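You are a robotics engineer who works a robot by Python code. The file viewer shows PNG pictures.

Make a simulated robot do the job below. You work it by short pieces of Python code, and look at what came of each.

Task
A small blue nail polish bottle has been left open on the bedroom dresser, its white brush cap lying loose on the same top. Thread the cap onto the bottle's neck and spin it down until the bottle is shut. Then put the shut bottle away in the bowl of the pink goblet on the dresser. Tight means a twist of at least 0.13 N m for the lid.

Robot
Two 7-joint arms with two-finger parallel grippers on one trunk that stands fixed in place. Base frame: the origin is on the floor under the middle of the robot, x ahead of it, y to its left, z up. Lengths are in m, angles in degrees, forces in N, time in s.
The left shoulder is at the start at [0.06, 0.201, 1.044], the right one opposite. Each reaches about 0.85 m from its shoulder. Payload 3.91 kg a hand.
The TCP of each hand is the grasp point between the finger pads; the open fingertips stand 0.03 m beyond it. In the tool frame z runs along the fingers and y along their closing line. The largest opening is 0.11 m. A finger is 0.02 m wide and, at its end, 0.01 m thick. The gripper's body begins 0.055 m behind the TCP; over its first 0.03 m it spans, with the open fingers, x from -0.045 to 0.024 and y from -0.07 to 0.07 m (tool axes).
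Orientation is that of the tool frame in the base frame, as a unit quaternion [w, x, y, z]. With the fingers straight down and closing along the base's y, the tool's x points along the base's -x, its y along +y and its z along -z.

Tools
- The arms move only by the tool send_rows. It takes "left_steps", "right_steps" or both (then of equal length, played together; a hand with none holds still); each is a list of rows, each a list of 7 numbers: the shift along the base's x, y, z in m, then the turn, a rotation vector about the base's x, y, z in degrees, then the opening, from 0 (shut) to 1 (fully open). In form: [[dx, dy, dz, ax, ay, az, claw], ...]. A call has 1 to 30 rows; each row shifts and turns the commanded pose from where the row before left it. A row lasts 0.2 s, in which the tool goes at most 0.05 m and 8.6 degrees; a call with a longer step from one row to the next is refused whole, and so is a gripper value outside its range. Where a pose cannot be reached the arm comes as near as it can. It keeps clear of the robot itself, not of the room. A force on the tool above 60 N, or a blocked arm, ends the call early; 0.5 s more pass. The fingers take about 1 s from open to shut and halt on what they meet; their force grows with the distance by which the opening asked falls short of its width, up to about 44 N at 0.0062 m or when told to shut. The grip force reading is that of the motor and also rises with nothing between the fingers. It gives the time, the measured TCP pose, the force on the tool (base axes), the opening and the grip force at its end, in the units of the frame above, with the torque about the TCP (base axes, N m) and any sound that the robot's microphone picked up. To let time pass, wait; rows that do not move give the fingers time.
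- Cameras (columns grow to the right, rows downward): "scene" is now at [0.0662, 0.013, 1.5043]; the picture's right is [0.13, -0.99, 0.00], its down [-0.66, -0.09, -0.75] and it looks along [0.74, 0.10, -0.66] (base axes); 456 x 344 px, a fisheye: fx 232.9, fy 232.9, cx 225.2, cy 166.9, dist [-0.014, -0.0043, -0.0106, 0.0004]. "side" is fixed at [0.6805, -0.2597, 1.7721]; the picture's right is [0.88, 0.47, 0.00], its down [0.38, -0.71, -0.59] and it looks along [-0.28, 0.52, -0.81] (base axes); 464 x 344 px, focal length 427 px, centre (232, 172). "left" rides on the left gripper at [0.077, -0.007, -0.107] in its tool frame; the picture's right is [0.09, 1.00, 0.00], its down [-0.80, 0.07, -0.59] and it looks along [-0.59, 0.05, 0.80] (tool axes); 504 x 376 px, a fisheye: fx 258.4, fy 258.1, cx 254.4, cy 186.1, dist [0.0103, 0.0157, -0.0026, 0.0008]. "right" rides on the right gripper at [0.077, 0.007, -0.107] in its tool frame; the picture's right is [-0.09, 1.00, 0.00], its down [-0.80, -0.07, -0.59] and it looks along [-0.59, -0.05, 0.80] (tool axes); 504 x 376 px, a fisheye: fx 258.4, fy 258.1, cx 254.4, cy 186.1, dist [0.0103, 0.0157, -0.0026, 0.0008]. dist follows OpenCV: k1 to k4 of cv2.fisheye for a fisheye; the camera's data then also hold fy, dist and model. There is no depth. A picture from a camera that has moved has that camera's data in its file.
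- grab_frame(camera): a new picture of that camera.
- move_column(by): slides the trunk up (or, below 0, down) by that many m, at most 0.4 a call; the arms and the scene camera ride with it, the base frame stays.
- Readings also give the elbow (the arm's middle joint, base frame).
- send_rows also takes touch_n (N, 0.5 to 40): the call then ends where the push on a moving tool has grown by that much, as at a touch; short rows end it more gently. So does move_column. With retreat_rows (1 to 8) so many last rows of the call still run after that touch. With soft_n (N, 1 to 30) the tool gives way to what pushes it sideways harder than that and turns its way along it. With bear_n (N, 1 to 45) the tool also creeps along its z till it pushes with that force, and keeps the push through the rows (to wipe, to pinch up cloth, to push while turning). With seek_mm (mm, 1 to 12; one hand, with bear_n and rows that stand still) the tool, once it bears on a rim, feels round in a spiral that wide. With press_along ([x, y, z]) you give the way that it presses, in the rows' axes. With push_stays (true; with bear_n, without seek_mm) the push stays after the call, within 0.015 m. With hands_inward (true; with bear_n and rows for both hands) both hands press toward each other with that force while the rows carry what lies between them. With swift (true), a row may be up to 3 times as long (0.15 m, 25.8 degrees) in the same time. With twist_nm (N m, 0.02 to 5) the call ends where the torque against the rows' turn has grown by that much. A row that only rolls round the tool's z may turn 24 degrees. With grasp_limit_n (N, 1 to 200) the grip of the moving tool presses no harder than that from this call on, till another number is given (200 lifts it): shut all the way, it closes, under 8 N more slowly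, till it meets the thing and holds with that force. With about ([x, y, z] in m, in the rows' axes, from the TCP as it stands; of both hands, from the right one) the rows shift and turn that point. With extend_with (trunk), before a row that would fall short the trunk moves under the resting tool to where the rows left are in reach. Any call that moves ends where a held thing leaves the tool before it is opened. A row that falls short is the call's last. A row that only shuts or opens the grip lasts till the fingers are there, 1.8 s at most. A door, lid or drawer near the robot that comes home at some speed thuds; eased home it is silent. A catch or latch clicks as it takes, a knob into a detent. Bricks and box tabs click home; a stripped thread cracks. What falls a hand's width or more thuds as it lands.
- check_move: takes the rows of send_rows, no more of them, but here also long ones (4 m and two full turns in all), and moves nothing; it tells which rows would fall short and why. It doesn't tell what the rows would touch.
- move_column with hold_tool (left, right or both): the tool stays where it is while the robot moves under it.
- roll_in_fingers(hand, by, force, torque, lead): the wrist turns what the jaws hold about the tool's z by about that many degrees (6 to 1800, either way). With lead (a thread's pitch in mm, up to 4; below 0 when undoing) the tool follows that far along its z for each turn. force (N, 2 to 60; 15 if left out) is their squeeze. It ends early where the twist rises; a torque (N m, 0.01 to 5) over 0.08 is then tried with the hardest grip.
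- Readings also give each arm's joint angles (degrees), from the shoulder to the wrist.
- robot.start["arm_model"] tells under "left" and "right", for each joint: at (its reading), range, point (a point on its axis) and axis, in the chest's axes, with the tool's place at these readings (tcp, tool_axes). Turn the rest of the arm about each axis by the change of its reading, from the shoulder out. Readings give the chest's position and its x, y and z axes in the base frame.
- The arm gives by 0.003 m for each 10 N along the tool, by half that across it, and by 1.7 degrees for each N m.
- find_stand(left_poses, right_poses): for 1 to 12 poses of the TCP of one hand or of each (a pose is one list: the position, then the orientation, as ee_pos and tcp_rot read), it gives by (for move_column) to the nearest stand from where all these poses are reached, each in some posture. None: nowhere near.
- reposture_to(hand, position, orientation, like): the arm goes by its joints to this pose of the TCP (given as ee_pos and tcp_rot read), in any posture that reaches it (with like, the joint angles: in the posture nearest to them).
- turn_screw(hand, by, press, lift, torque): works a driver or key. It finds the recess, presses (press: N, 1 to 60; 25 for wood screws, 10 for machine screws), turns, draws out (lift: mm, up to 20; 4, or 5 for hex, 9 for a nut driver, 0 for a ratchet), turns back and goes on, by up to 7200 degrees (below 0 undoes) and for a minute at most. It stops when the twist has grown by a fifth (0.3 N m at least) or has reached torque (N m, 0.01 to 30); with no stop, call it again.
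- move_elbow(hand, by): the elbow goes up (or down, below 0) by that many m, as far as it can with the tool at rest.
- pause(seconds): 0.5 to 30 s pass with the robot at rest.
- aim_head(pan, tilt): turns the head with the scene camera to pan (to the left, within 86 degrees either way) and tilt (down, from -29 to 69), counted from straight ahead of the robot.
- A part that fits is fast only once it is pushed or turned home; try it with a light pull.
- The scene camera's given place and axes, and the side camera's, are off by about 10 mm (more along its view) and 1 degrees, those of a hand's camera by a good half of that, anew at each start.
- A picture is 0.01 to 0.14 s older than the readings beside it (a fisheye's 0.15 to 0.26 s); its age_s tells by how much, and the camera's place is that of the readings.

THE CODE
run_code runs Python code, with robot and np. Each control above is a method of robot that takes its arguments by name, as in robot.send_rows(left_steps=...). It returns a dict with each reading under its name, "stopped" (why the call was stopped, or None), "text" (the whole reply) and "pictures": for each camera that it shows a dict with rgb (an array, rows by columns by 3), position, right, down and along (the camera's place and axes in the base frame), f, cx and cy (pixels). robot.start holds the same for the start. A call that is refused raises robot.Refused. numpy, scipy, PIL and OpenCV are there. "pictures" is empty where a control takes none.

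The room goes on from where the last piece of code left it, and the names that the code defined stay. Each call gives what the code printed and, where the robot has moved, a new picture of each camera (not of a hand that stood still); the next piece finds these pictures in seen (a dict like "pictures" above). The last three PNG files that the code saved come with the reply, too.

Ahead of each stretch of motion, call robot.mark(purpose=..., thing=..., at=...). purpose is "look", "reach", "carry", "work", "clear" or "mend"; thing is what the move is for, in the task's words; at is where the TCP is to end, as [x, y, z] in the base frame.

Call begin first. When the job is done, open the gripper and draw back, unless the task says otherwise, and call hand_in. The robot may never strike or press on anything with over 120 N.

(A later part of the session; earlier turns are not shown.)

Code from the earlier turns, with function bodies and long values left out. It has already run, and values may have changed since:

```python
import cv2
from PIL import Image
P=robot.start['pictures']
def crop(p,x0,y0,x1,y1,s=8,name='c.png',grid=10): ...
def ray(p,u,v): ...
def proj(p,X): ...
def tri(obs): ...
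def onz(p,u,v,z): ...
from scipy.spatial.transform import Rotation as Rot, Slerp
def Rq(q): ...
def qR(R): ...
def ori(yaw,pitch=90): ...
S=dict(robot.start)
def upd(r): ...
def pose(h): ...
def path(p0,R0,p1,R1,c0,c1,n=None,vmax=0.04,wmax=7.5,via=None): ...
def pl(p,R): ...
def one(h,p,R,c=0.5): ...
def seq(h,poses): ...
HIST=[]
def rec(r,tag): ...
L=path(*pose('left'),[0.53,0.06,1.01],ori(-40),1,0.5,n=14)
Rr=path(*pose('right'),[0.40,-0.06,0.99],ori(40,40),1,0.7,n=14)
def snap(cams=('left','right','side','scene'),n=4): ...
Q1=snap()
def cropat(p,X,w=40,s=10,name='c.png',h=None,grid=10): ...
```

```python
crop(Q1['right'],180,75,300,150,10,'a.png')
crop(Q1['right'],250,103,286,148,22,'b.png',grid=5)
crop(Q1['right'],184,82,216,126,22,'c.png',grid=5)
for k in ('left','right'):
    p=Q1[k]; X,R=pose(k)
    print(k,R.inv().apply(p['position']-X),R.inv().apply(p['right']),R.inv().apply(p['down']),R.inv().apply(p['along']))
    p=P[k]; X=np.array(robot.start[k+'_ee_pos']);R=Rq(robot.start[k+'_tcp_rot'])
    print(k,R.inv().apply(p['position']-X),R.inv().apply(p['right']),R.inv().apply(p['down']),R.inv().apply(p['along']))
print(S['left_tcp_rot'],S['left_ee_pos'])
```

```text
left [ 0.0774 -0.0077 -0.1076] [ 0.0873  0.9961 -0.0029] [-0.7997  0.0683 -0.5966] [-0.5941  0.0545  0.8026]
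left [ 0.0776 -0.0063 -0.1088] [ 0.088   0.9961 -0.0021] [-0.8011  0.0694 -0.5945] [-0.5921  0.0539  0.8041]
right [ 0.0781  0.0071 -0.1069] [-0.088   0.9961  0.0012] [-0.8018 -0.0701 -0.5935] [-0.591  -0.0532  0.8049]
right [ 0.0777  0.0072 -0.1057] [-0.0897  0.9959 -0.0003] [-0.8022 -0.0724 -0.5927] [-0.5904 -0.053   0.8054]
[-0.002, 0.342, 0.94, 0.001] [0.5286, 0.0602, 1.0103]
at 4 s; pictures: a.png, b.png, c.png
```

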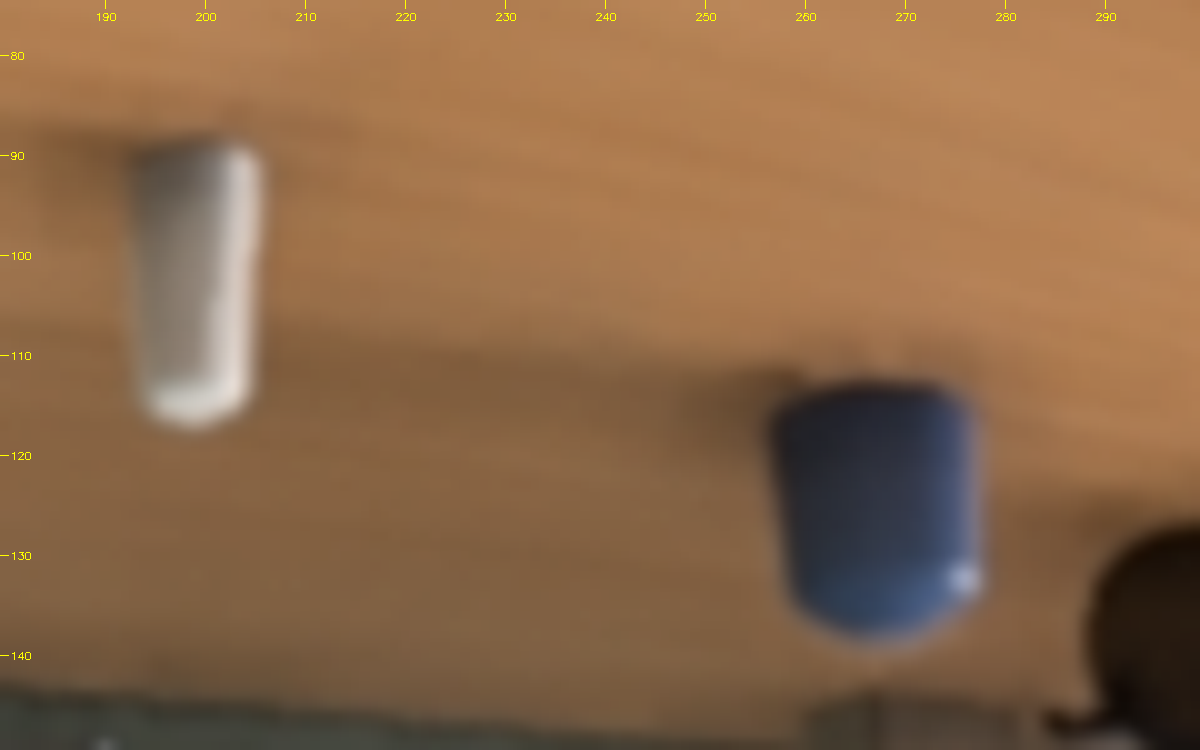

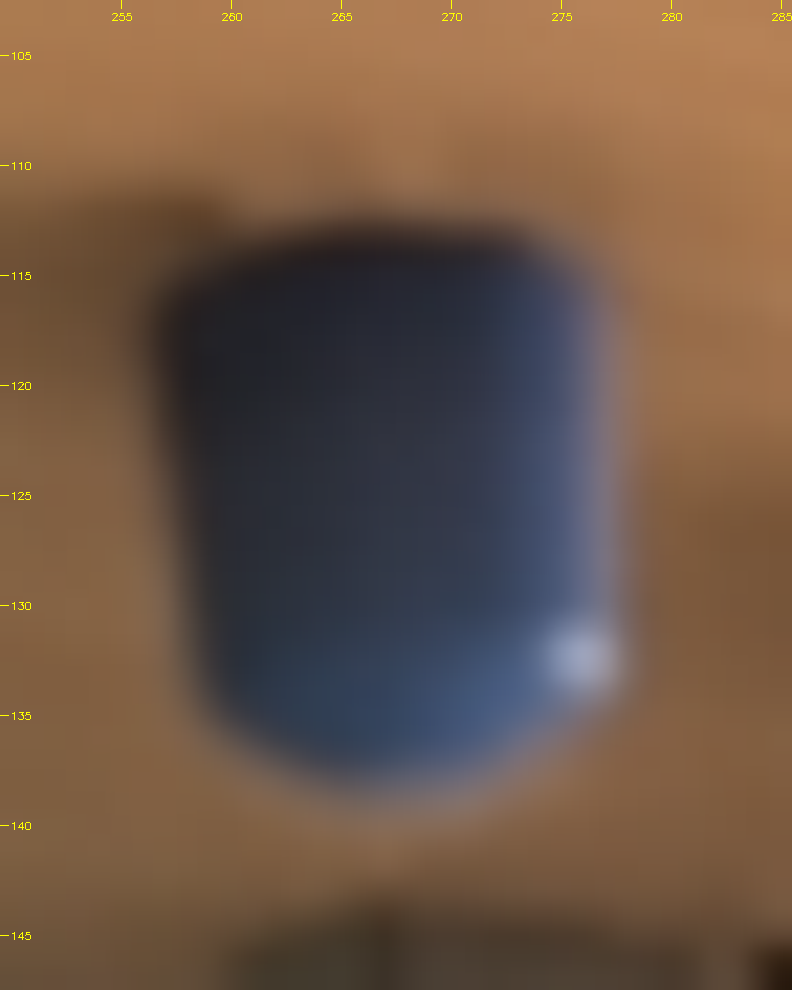

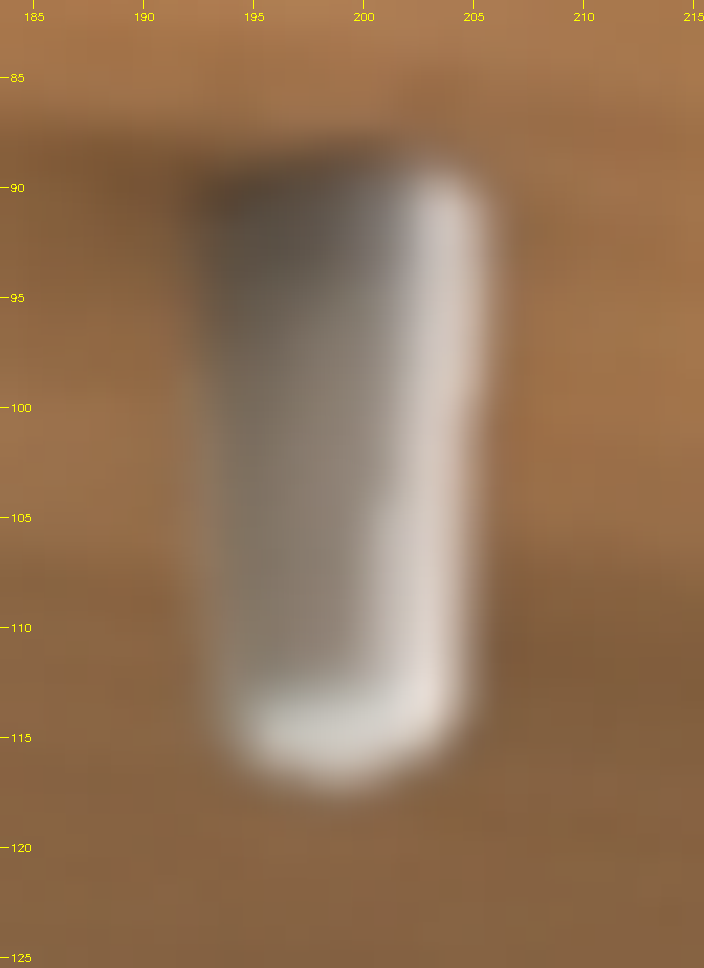

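```python
def tiles(items,name,s=12,w=22,h=26):
    ims=[]
    for p,u,v in items:
        crop(p,u-w,v-h,u+w,v+h,s,'t.png',5); ims.append(np.array(Image.open('t.png')))
    rows=[np.hstack(ims[i:i+2]) for i in range(0,len(ims),2)]
    Image.fromarray(np.vstack(rows)).save(name)
tiles([(P['left'],150,160),(P['left'],345,172),(Q1['left'],195,160),(Q1['left'],303,168)],'a.png')
tiles([(P['right'],163,165),(P['right'],355,153),(Q1['right'],188,163),(Q1['right'],328,153)],'b.png')
import os; os.remove('t.png')
for k in ('left','right'):
  for H in HIST[:2]:
    p=H['pics'][k]; X=np.array(H['S'][k+'_ee_pos']);R=Rq(H['S'][k+'_tcp_rot']); o=H['S'][k+'_opening']/2
    print(k,o,[proj(p,X+R.apply([x,y,0.03])).round(1) for y in(-o,o) for x in (0.01,-0.01)])
```

```text
left 0.05505 [array([164.3, 134. ]), array([167.1, 161.9]), array([341.9, 147.7]), array([334.1, 174. ])]
left 0.02745 [array([210.4, 136.2]), array([210.5, 164.7]), array([302.1, 143.3]), array([296.4, 170.9])]
right 0.055 [array([164.1, 151.2]), array([172.2, 177.6]), array([344.1, 136.7]), array([341.3, 164.9])]
right 0.0384 [array([190. , 147.6]), array([196.7, 174.7]), array([317.3, 137.6]), array([316., 166.])]
at 4 s; pictures: a.png, b.png
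```

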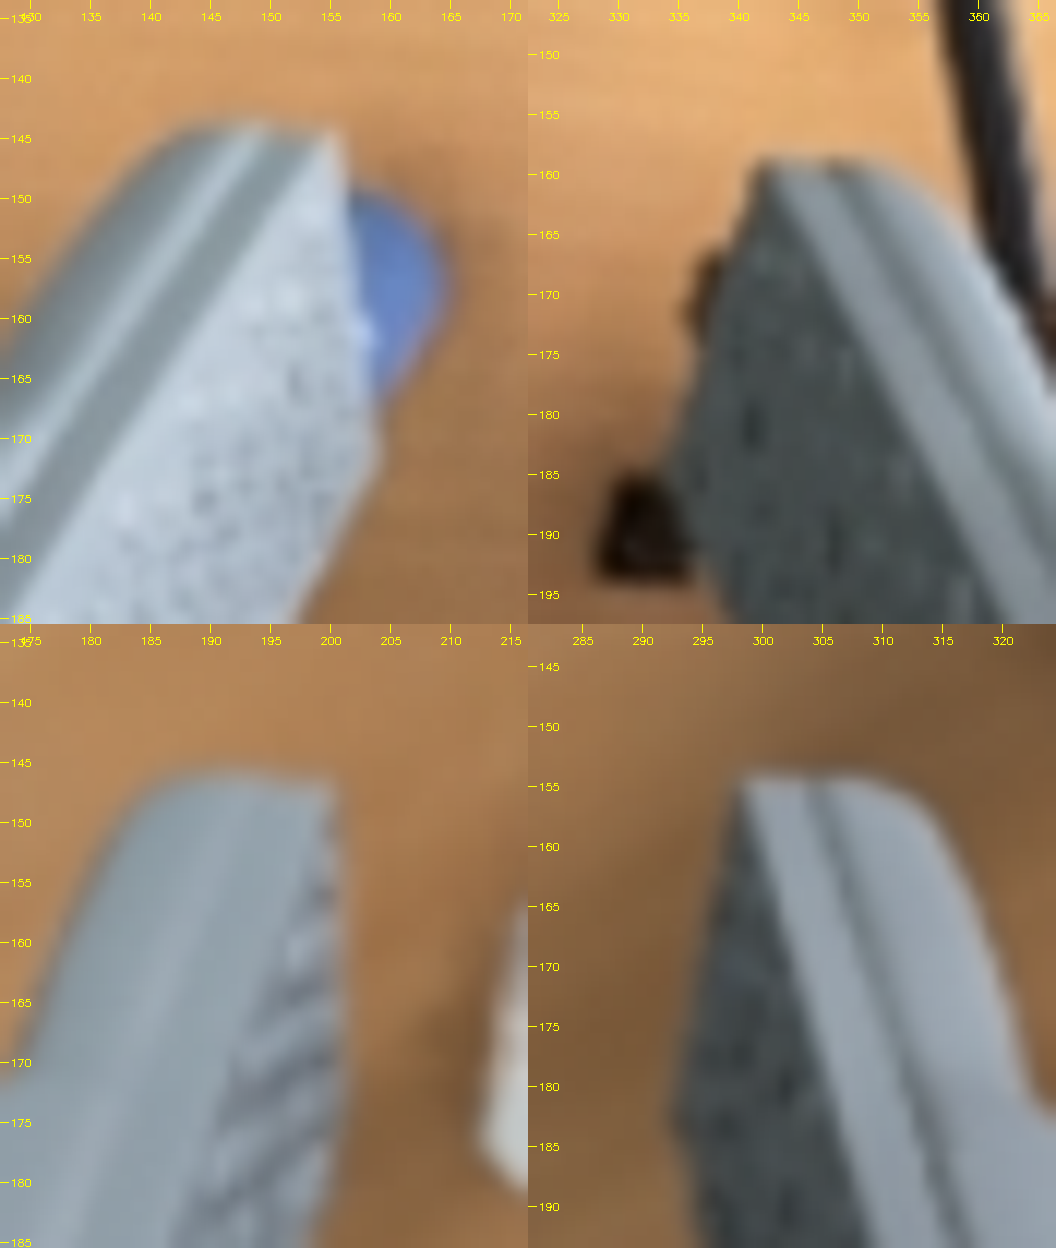

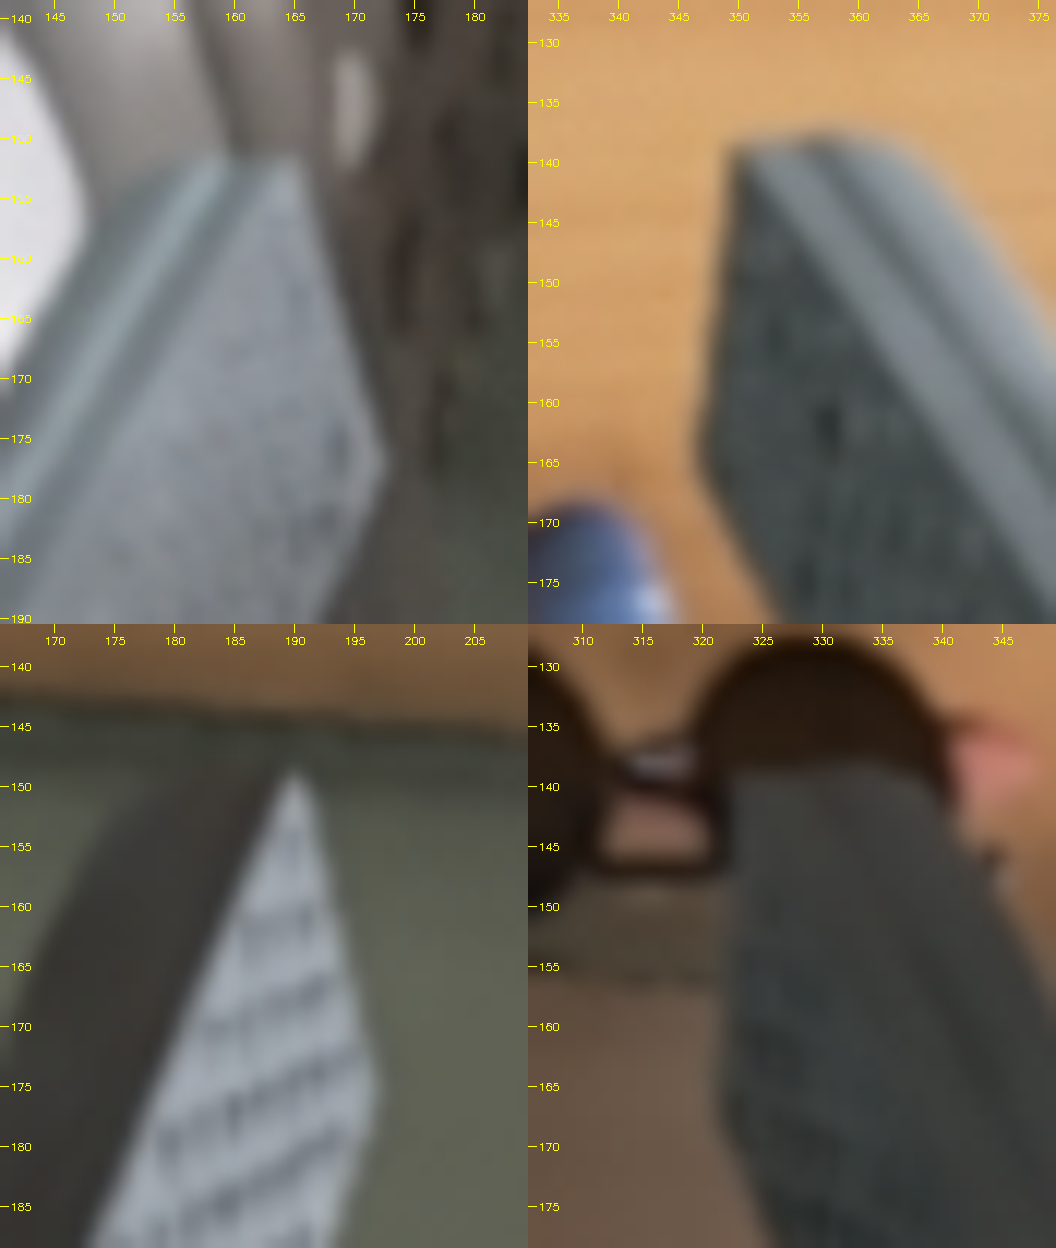

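```python
def tiles(items,name,s=8,w=18,h=18,nc=4):
    ims=[]
    for p,u,v in items:
        u=int(round(u));v=int(round(v))
        crop(p,u-w,v-h,u+w,v+h,s,'/tmp/t.png',10); ims.append(np.array(Image.open('/tmp/t.png')))
    while len(ims)%nc: ims.append(np.zeros_like(ims[0]))
    Image.fromarray(np.vstack([np.hstack(ims[i:i+nc]) for i in range(0,len(ims),nc)])).save(name)
tiles([(P['left'],86,261),(P['left'],153,272),(P['left'],342,282),(P['left'],404,279),
       (P['right'],102,263),(P['right'],163,265),(P['right'],352,255),(P['right'],419,245),
       (P['left'],48,98),(P['right'],223,129),(Q1['left'],92,155),(Q1['right'],97,10)],'a.png')
tiles([(P['left'],238,84),(P['right'],378,109),(Q1['right'],367,47),(P['scene'],166,244),
       (P['left'],214,215),(Q1['left'],458,167),(Q1['right'],261,148),(P['side'],368,260),
       (P['left'],354,119),(P['right'],466,132),(Q1['right'],416,137),(P['side'],301,137)],'b.png')
```

```text
at 4 s; pictures: a.png, t.png, b.png
```

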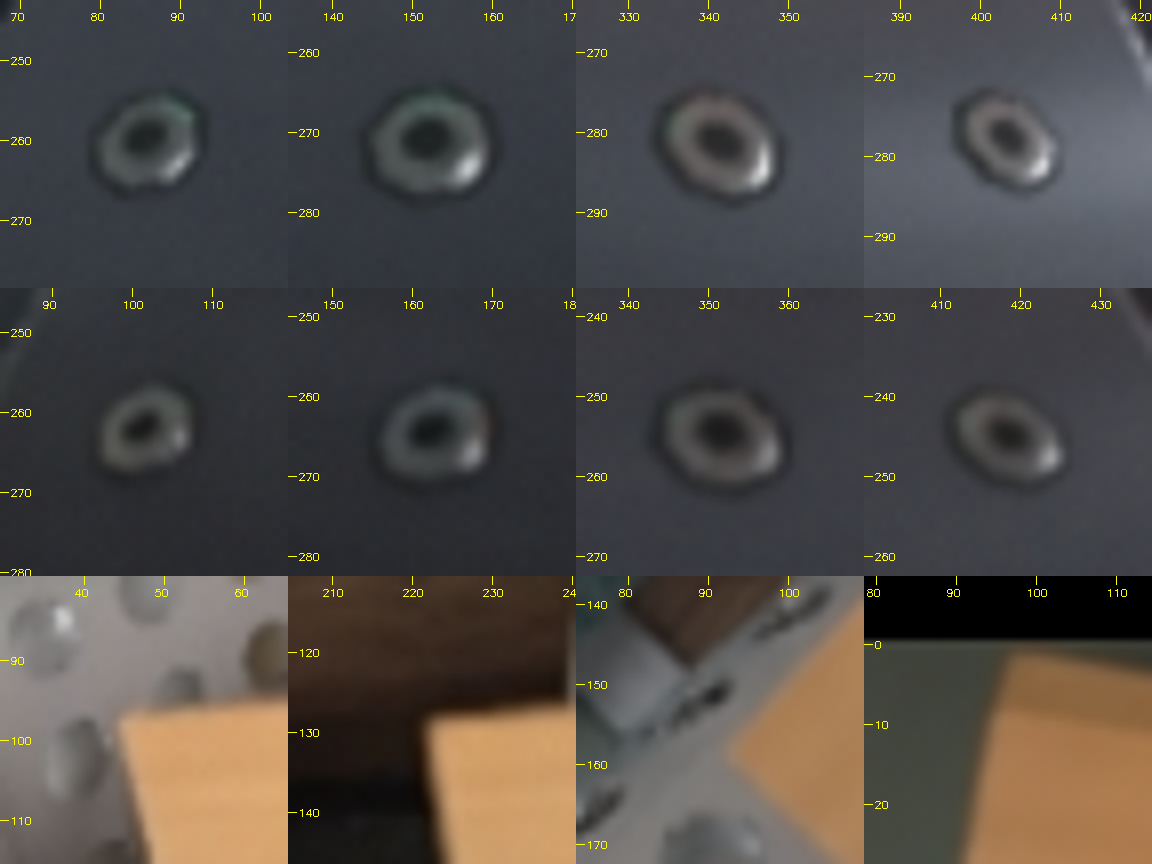

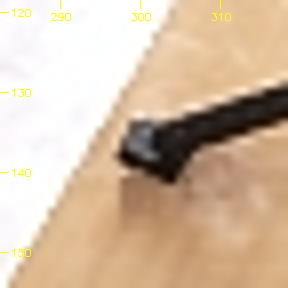

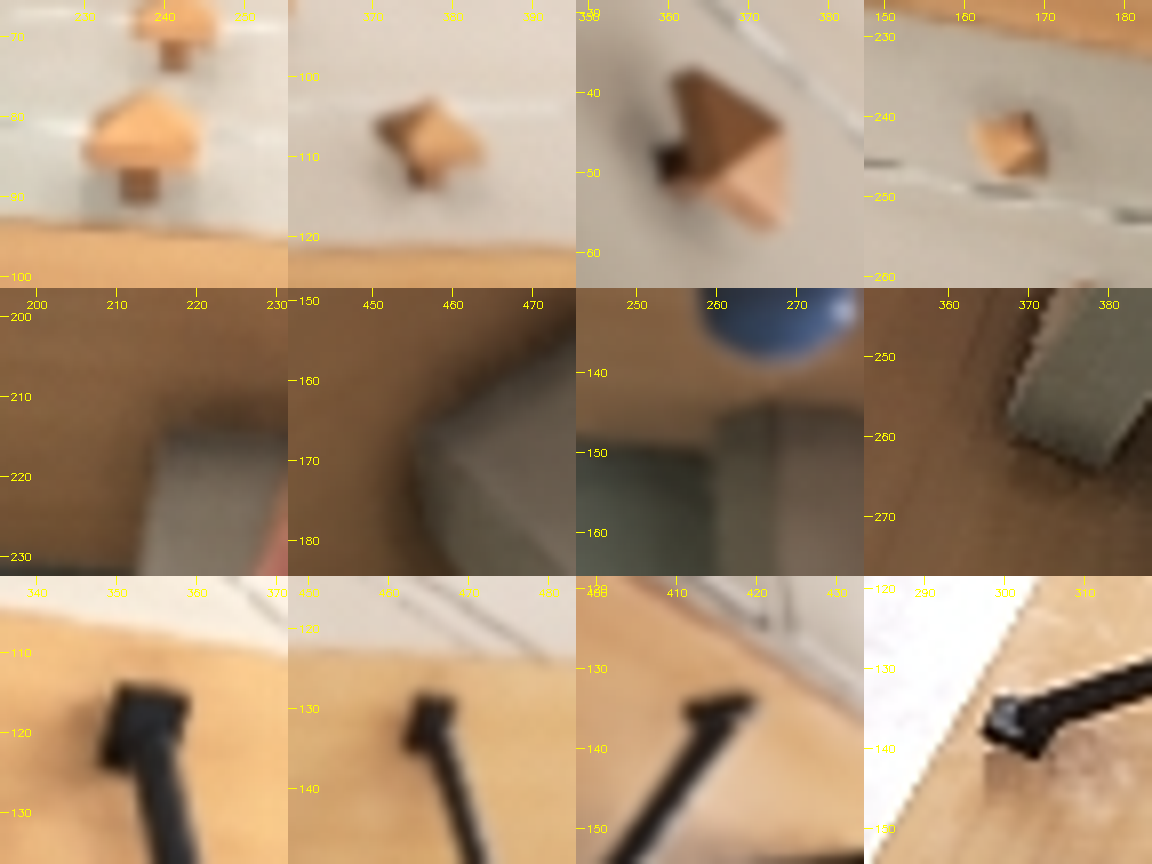

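```python
from scipy.optimize import least_squares
def nom(k):
    s=1 if k=='left' else -1
    M=np.c_[[0.088*s,0.9961,0],[-0.8015,0.0708*s,-0.594],[-0.5915,0.0523*s,0.8046]]
    U,_,V=np.linalg.svd(M); M=U@V
    return np.array([0.0774,-0.007*s,-0.1073]),M
def mkcam(p,pos,M):
    q=dict(p); q['position']=pos; q['right'],q['down'],q['along']=M.T; return q
def corr(p,c):
    M=np.c_[p['right'],p['down'],p['along']]
    U,_,V=np.linalg.svd(M); M=U@V
    return mkcam(p,np.array(p['position'])+M@c[:3],M@Rot.from_rotvec(c[3:]).as_matrix())
def toolcam(k,c): return corr(mkcam(P[k],*nom(k)),c)
FO=[('left',.1101,[(155.7,144.2),(159.3,171.7),(341.5,158.7),(333.5,184.3)]),
    ('left',.0549,[(200.5,146.4),(201.7,174.5),(298.0,154.0),(292.3,182)]),
    ('right',.11,[(165.3,151.3),(172.8,177.3),(349.0,138.5),(346.2,165)]),
    ('right',.0768,[(190.6,148),(197.2,175),(322.2,139),(321,166.5)])]
SC={'left':[(85.6,259.7),(151.8,270.7),(341.2,281.2),(403.2,277.6)],'right':[(101.1,261.9),(162.3,264.1),(351.3,254.7),(418.4,244.7)]}
OBS={'corner':[(0,'left',44.5,96.8),(0,'right',221.8,128.3),(1,'left',92.2,159),(1,'right',95,7.5),(0,'scene',289.7,242.8)],
 'knob':[(0,'left',238.5,76.5),(0,'right',378,102.8),(1,'right',374.5,44.3),(0,'scene',168.5,243.5)],
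 'post':[(0,'left',215.5,214.3),(1,'left',455,166.5),(1,'right',267,143.7),(0,'side',367.5,259.5),(0,'scene',187.3,168.7)],
 'tvf':[(0,'left',353.6,118.8),(0,'right',465,131.7),(1,'right',415.3,135.2),(0,'side',301.3,137.5),(0,'scene',103,210.5)],
 'cap':[(0,'scene',249.5,210.3),(0,'side',240.2,322.3),(0,'right',284.7,168.3),(0,'left',96.8,143),(1,'left',220.3,168),(1,'right',198.6,102.4)],
 'bot':[(0,'scene',211.2,198),(0,'side',283,273),(0,'right',337.3,176.7),(1,'left',345.5,127.5),(1,'right',267,125.3)],
 'gfoot':[(0,'scene',153.3,183.5),(0,'side',341,203.3),(0,'left',267.3,182)]}
CAMS=['left','right','side','scene']
def BA(verbose=True):
    names=list(OBS); X0=[tri([(HIST[i]['pics'][c],u,v) for i,c,u,v in OBS[n]])[0] for n in names]
    views=sorted({(i,c) for n in names for i,c,u,v in OBS[n] if c in('left','right')})
    x0=np.r_[np.zeros(24),[0.0098,0.03,0.024,-0.062,0.048,0.027,0],np.ravel(X0),np.zeros(6*len(views))]
    def unpack(x): return {c:x[6*i:6*i+6] for i,c in enumerate(CAMS)},x[24:31],x[31:31+3*len(names)].reshape(-1,3),x[31+3*len(names):].reshape(-1,6)
    def f(x):
        C,g,X,V=unpack(x); r=[]
        T={k:toolcam(k,C[k]) for k in('left','right')}
        for k,o,uv in FO:
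            pts=[[a*g[0],b*(o/2+g[6]),g[1]] for b in(-1,1) for a in(1,-1)]
            for Y,w in zip(pts,uv): r+=list((proj(T[k],Y)-w)/0.5)
        for k in SC:
            for y,w in zip((-g[4],-g[5],g[5],g[4]),SC[k]): r+=list((proj(T[k],[g[2],y,g[3]])-w)/0.3)
        cc={}
        for j,n in enumerate(names):
            for i,c,u,v in OBS[n]:
                if (i,c) not in cc:
                    cc[i,c]=corr(HIST[i]['pics'][c],C[c]+(V[views.index((i,c))] if (i,c) in views else 0))
                r+=list((proj(cc[i,c],X[j])-(u,v))/0.6)
        for c in CAMS:
            s=(0.004,0.008) if c in('left','right') else (0.008,0.015)
            r+=list(C[c][:3]/s[0])+list(C[c][3:]/s[1])
        r+=[(g[0]-0.01)/0.001,(g[1]-0.03)/0.0007,g[6]/0.0005]
        r+=list((V/np.array([.0005]*3+[.0015]*3)).ravel())
        return np.array(r)
    sol=least_squares(f,x0,loss='soft_l1',x_scale=0.001)
    C,g,X,V=unpack(sol.x)
    if verbose:
        print('cost',sol.cost,len(sol.fun))
        for c in CAMS: print(c,C[c][:3]*1000,np.degrees(C[c][3:]))
        print(g)
        for j,n in enumerate(names): print(n,X[j],[ (i,c[:2],*(proj(corr(HIST[i]['pics'][c],C[c]),X[j])-(u,v)).round(1).tolist()) for i,c,u,v in OBS[n]])
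    return C,g,dict(zip(names,X))
C,g,W=BA()
```

```text
cost 25.803411315061602 165
left [ 3.9703 -5.2783  2.353 ] [ 0.1747 -0.0547  0.013 ]
right [-2.9326 -0.8642  1.382 ] [ 0.153   0.3821 -0.2776]
side [0.8962 1.4924 4.5379] [-0.1209  0.0342 -0.1134]
scene [ 0.2513 -4.2077  4.1151] [-0.2031  0.125  -0.3438]
[ 0.0098  0.0296  0.0236 -0.0653  0.0464  0.0254  0.001 ]
corner [ 0.4606 -0.15    0.85  ] [(0, 'le', -0.1, 0.2), (0, 'ri', 0.3, 1.0), (1, 'le', 0.1, -1.5), (1, 'ri', -0.5, -0.0), (0, 'sc', -0.3, -0.2)]
knob [0.457  0.2911 0.7142] [(0, 'le', -0.3, 0.4), (0, 'ri', -0.2, 0.2), (1, 'ri', 0.0, -0.0), (0, 'sc', -3.0, 3.7)]
post [0.7602 0.2596 0.854 ] [(0, 'le', 0.3, -0.5), (1, 'le', 0.2, 0.2), (1, 'ri', -0.5, 0.0), (0, 'si', -0.1, -0.3), (0, 'sc', 0.1, -0.0)]
tvf [0.4833 0.5304 0.8547] [(0, 'le', -0.2, 0.3), (0, 'ri', 0.1, -0.2), (1, 'ri', 1.0, -0.1), (0, 'si', 0.3, 0.0), (0, 'sc', 0.3, -0.1)]
cap [ 0.5692 -0.01    0.8677] [(0, 'sc', 0.2, -0.4), (0, 'si', 0.1, -0.0), (0, 'ri', -0.8, -0.1), (0, 'le', -0.2, -0.2), (1, 'le', 0.4, -0.4), (1, 'ri', 0.1, 0.1)]
bot [0.6037 0.1297 0.8697] [(0, 'sc', 0.1, -0.1), (0, 'si', 0.0, 0.2), (0, 'ri', -0.0, -0.1), (1, 'le', 0.3, -0.0), (1, 'ri', 0.4, -0.0)]
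gfoot [0.6546 0.3755 0.8534] [(0, 'sc', 0.2, 0.2), (0, 'si', -0.2, 0.1), (0, 'le', 0.2, 0.4)]
at 4 s; pictures: none, as the robot has not moved
```

```python
p0,R0=pose('left')
L=path(p0,R0,[0.5692,-0.010,0.928],ori(-50),0.5,0.32,n=7,via=[0.565,-0.005,0.985])
robot.mark(purpose='reach',thing='white brush cap',at=[0.5692,-0.010,0.90])
r=rec(robot.send_rows(left_steps=L),'pre2')
Q2=snap()
def cc(Q,k): return corr(Q[k],C[k])
cropat(cc(Q2,'left'),[0.5692,-0.010,0.88],50,10,'a.png')
cropat(cc(Q2,'right'),[0.5692,-0.010,0.89],35,14,'b.png')
```

```text
clock: 6.5
left_ee_pos: [0.5701, -0.0098, 0.9279]
left_tcp_rot: [0.002, 0.424, 0.906, 0.002]
left_contact_force: [-0.6, 0.6, 0.7]
left_moment: [0.0, -0.01, -0.01]
left_opening: 0.0398
left_grip_force: 0.1
left_joint angles: [-17.9, 59.5, 13.1, 62.3, -31.3, 71.0, -11.2]
left_elbow: [0.3351, 0.1772, 1.2343]
right_ee_pos: [0.3982, -0.0597, 0.988]
right_tcp_rot: [0.397, -0.31, 0.851, 0.145]
right_contact_force: [-1.0, -0.2, 1.1]
right_moment: [-0.01, 0.0, -0.01]
right_opening: 0.0768
right_grip_force: 0.1
right_joint angles: [-15.7, 12.4, 1.0, 138.3, -19.7, -10.6, -9.7]
right_elbow: [0.1317, -0.2944, 1.3596]
left joints allow a turn about the tool's z of: [170.0, -220.0]
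trunk travel left (down, up): [-0.488, 0.102]
chest position: [0.003, -0.0005, 1.0436]
chest axes: [[1.0, 0.0, -0.002], [0.0, 1.0, 0.0005], [0.002, -0.0005, 1.0]]
head pan, tilt: [7.4, 41.6]
at 6 s; pictures: scene, left, side, a.png, b.png
```

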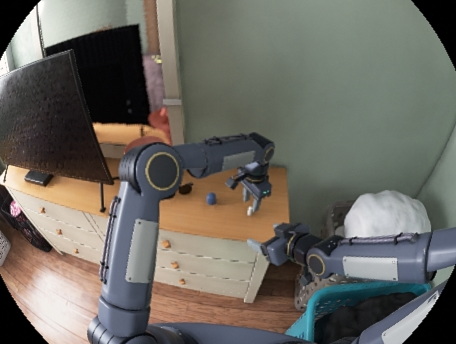

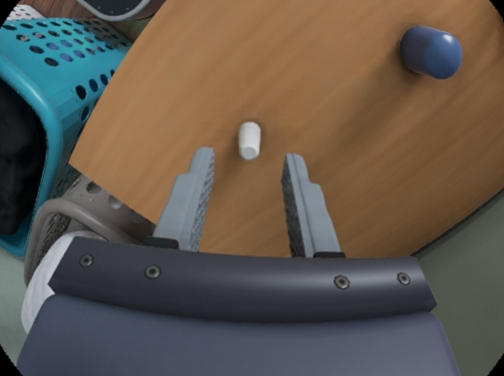

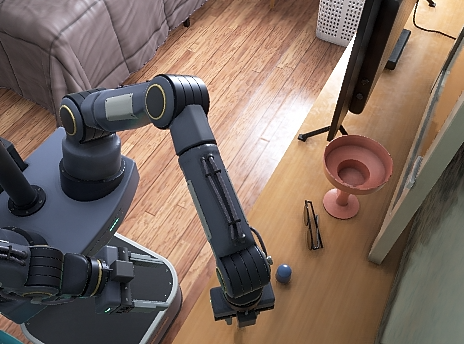

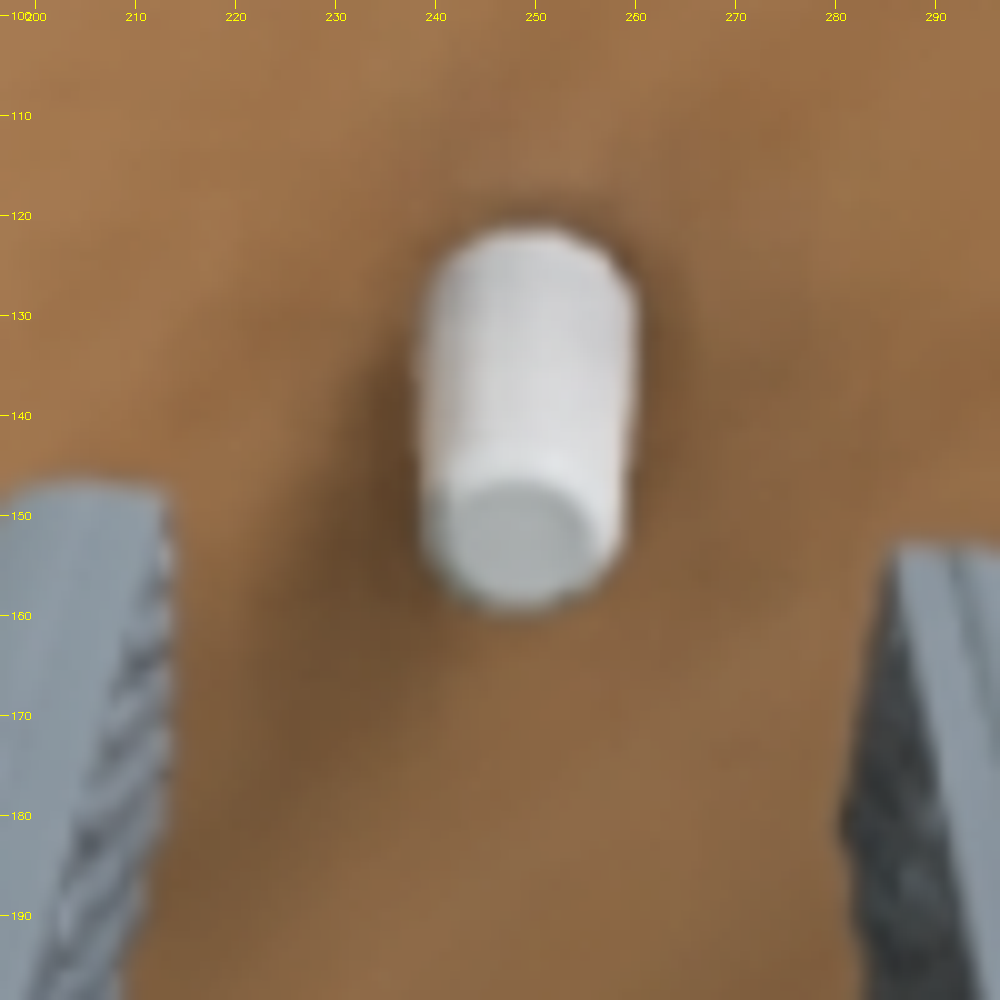

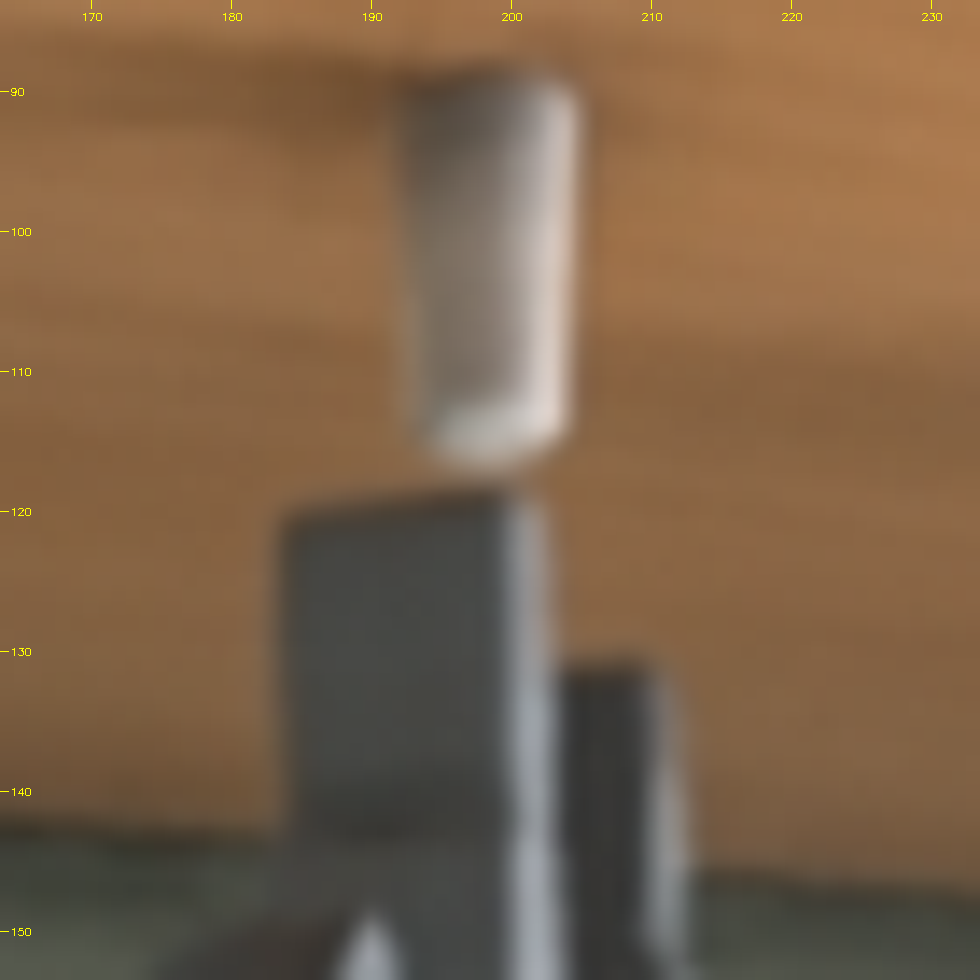

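```python
X,e=tri([(cc(Q2,'left'),248.3,152.8),(cc(Q2,'right'),198.2,114.4),(cc(Q1,'left'),218.3,176.4)]);print('cap top',X,e)
p0,R0=pose('left'); print('in tool',R0.inv().apply(X-p0))
def toolpose(p,k):
    pos,M=nom(k); Mw=np.c_[p['right'],p['down'],p['along']]; R=Rot.from_matrix(Mw@M.T)
    return np.array(p['position'])-R.apply(pos),R
pt,Rt=toolpose(Q2['left'],'left'); print('tool from cam',pt,(Rt*ori(-50).inv()).as_rotvec(degrees=True),'cap in tool',Rt.inv().apply(X-pt))
def overlay(p,rings,name,ctr,w=40,s=12,pts=(),ret=False):
    u,v=proj(p,ctr).round().astype(int); crop(p,u-w,v-w,u+w,v+w,s,'/tmp/o.jpg' if ret else name); a=np.array(Image.open('/tmp/o.jpg' if ret else name))
    for c,r_ in rings:
        for t in np.linspace(0,2*np.pi,48,endpoint=False):
            q=(proj(p,np.array(c)+r_*np.array([np.cos(t),np.sin(t),0]))-(u-w,v-w)+.5)*s
            cv2.circle(a,tuple(int(i) for i in q),1,(0,255,0),-1)
    for Y in pts:
        q=(proj(p,Y)-(u-w,v-w)+.5)*s; cv2.circle(a,tuple(int(i) for i in q),3,(255,0,0),-1)
    if ret: return a
    Image.fromarray(a).save(name)
zt=0.852
cr=[([X[0],X[1],zt],0.0082),([X[0],X[1],X[2]-0.002],0.0066),(X,0.005)]
fp=[pt+Rt.apply([a*0.0098,b*0.021,0.0296]) for a in(-1,1) for b in (-1,1)]
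A=np.hstack([overlay(cc(Q2,k),cr,None,X-[0,0,.005],w,s,fp,True) for k,w,s in(('left',50,6),('right',30,10))])
Image.fromarray(A).save('a.png')
b=W['bot']; br=[([b[0],b[1],zt+0.002],0.0165),([b[0],b[1],zt+0.028],0.0148),([b[0],b[1],zt+0.034],0.008)]
A=np.vstack([np.hstack([overlay(cc(Q,k),br,None,b,w,s,[],True) for Q,k,w,s in row]) for row in [[(Q1,'left',30,10),(Q2,'left',50,6)],[(Q2,'right',20,15),(P,'side',15,20)]]])
Image.fromarray(A).save('b.png')
```

```text
cap top [ 0.5699 -0.0106  0.8838] [0.0008, 0.0003, 0.0009]
in tool [-0.0004 -0.0009  0.0441]
tool from cam [ 0.5701 -0.0095  0.9287] [ 0.0374 -0.2876 -0.1611] cap in tool [-0.0007 -0.0011  0.045 ]
at 6 s; pictures: a.png, b.png
```

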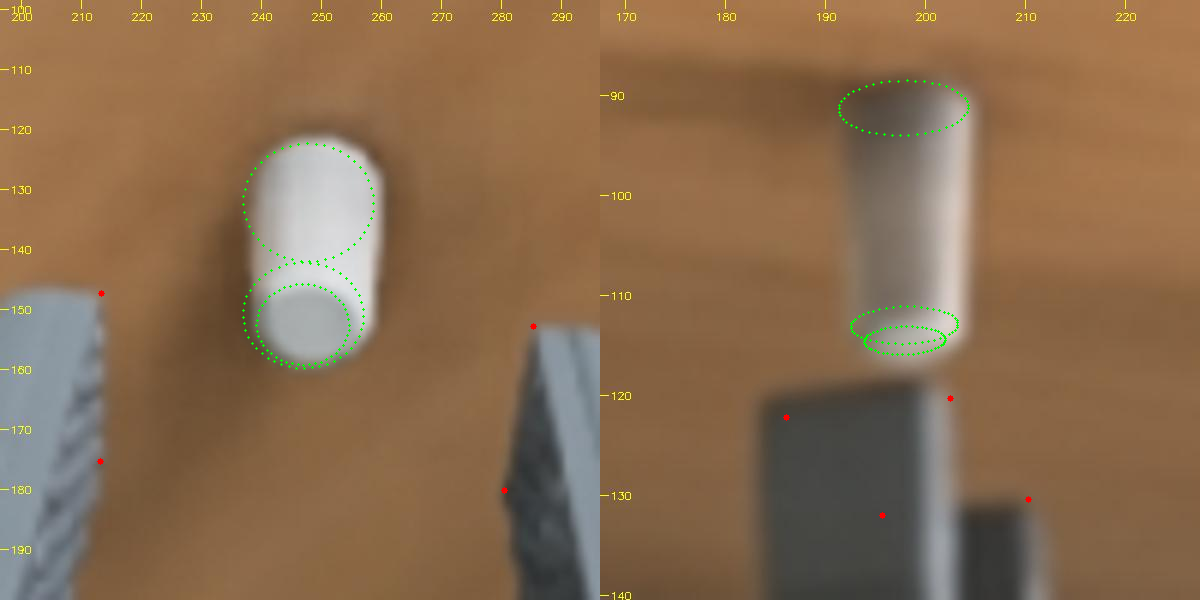

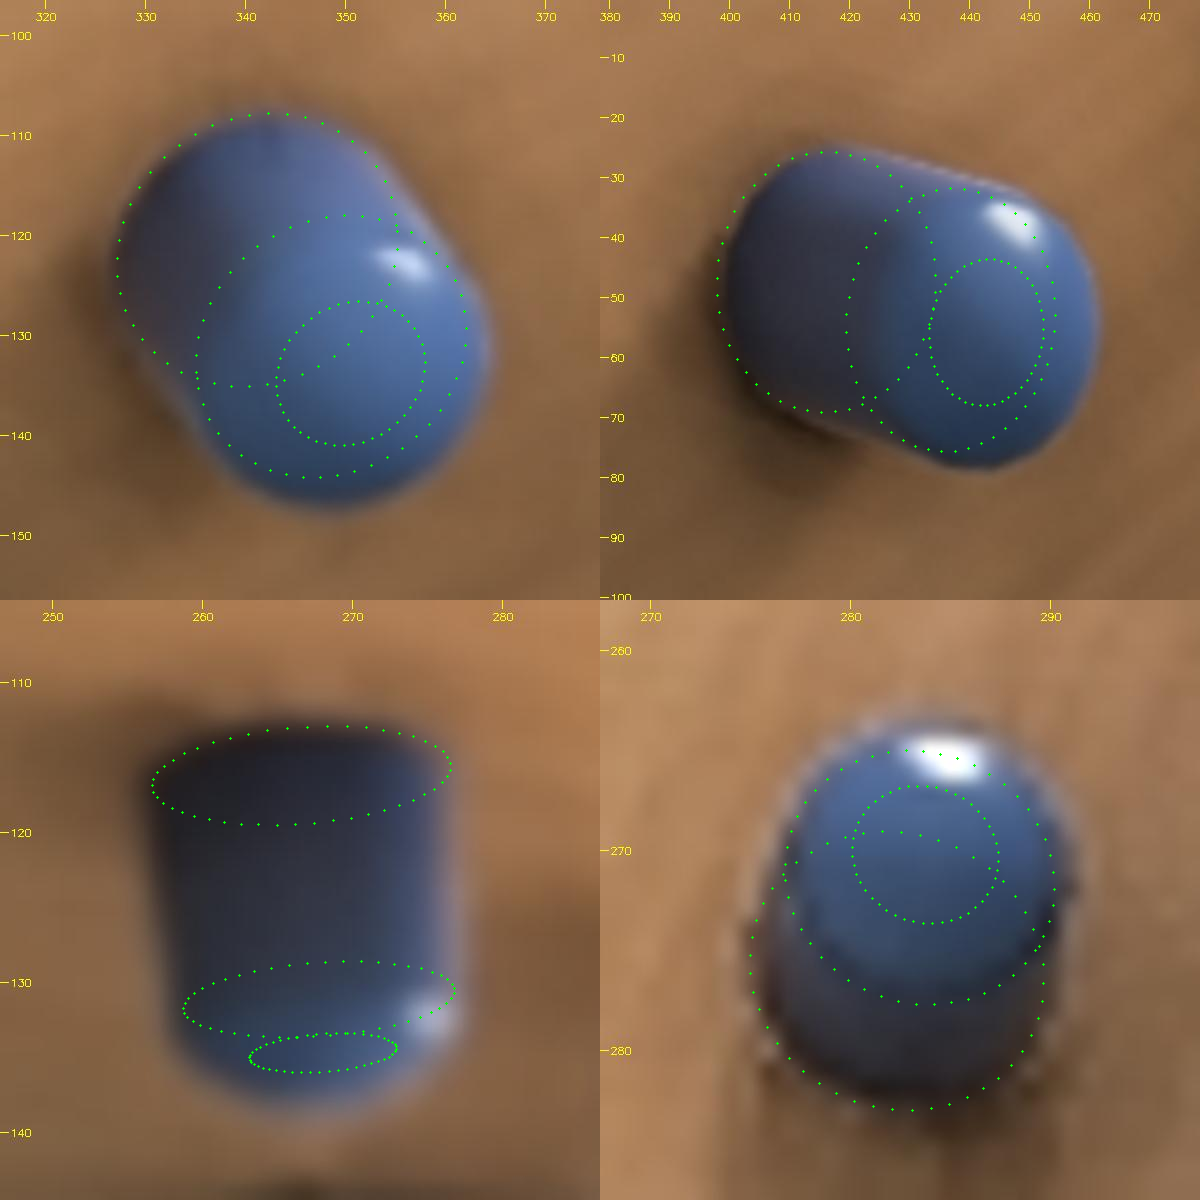

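```python
robot.mark(purpose='reach',thing='white brush cap',at=[0.570,-0.010,0.898])
d=np.array([0.0,-0.0005,-0.0300])
L=[[*(d*f),0,0,0,c] for f,c in zip((0.25,0.35,0.27,0.13),(0.32,0.29,0.26,0.23))]+[[0,0,0,0,0,0,0.0]]
L=[[float(x) for x in r] for r in L]
r=rec(robot.send_rows(left_steps=L,grasp_limit_n=22),'grip')
Q3=snap(('left','right'))
cropat(cc(Q3,'left'),[0.5699,-0.010,0.87],50,10,'a.png')
cropat(cc(Q3,'right'),[0.5699,-0.010,0.875],35,14,'b.png')
```

```text
clock: 8.2
left_ee_pos: [0.5693, -0.0113, 0.9]
left_tcp_rot: [0.003, 0.423, 0.906, 0.0]
left_contact_force: [-0.1, 0.7, 1.0]
left_moment: [-0.01, 0.04, 0.0]
left_opening: 0.013
left_grip_force: 14.1
left_joint angles: [-17.2, 61.6, 12.4, 63.8, -31.9, 67.1, -10.6]
left_elbow: [0.3447, 0.1767, 1.2243]
right_ee_pos: [0.3981, -0.0597, 0.9881]
right_tcp_rot: [0.397, -0.31, 0.851, 0.145]
right_contact_force: [-1.2, -0.4, 0.1]
right_moment: [0.02, -0.02, -0.04]
right_opening: 0.0768
right_grip_force: 0.0
right_joint angles: [-15.7, 12.4, 1.0, 138.3, -19.7, -10.6, -9.7]
right_elbow: [0.132, -0.2968, 1.3633]
left joints allow a turn about the tool's z of: [170.0, -220.0]
trunk travel left (down, up): [-0.488, 0.102]
chest position: [0.0028, -0.0005, 1.0436]
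chest axes: [[1.0, 0.0, -0.0019], [0.0, 1.0, 0.0004], [0.0019, -0.0004, 1.0]]
head pan, tilt: [7.4, 41.6]
at 8 s; pictures: scene, left, side, a.png, b.png
```

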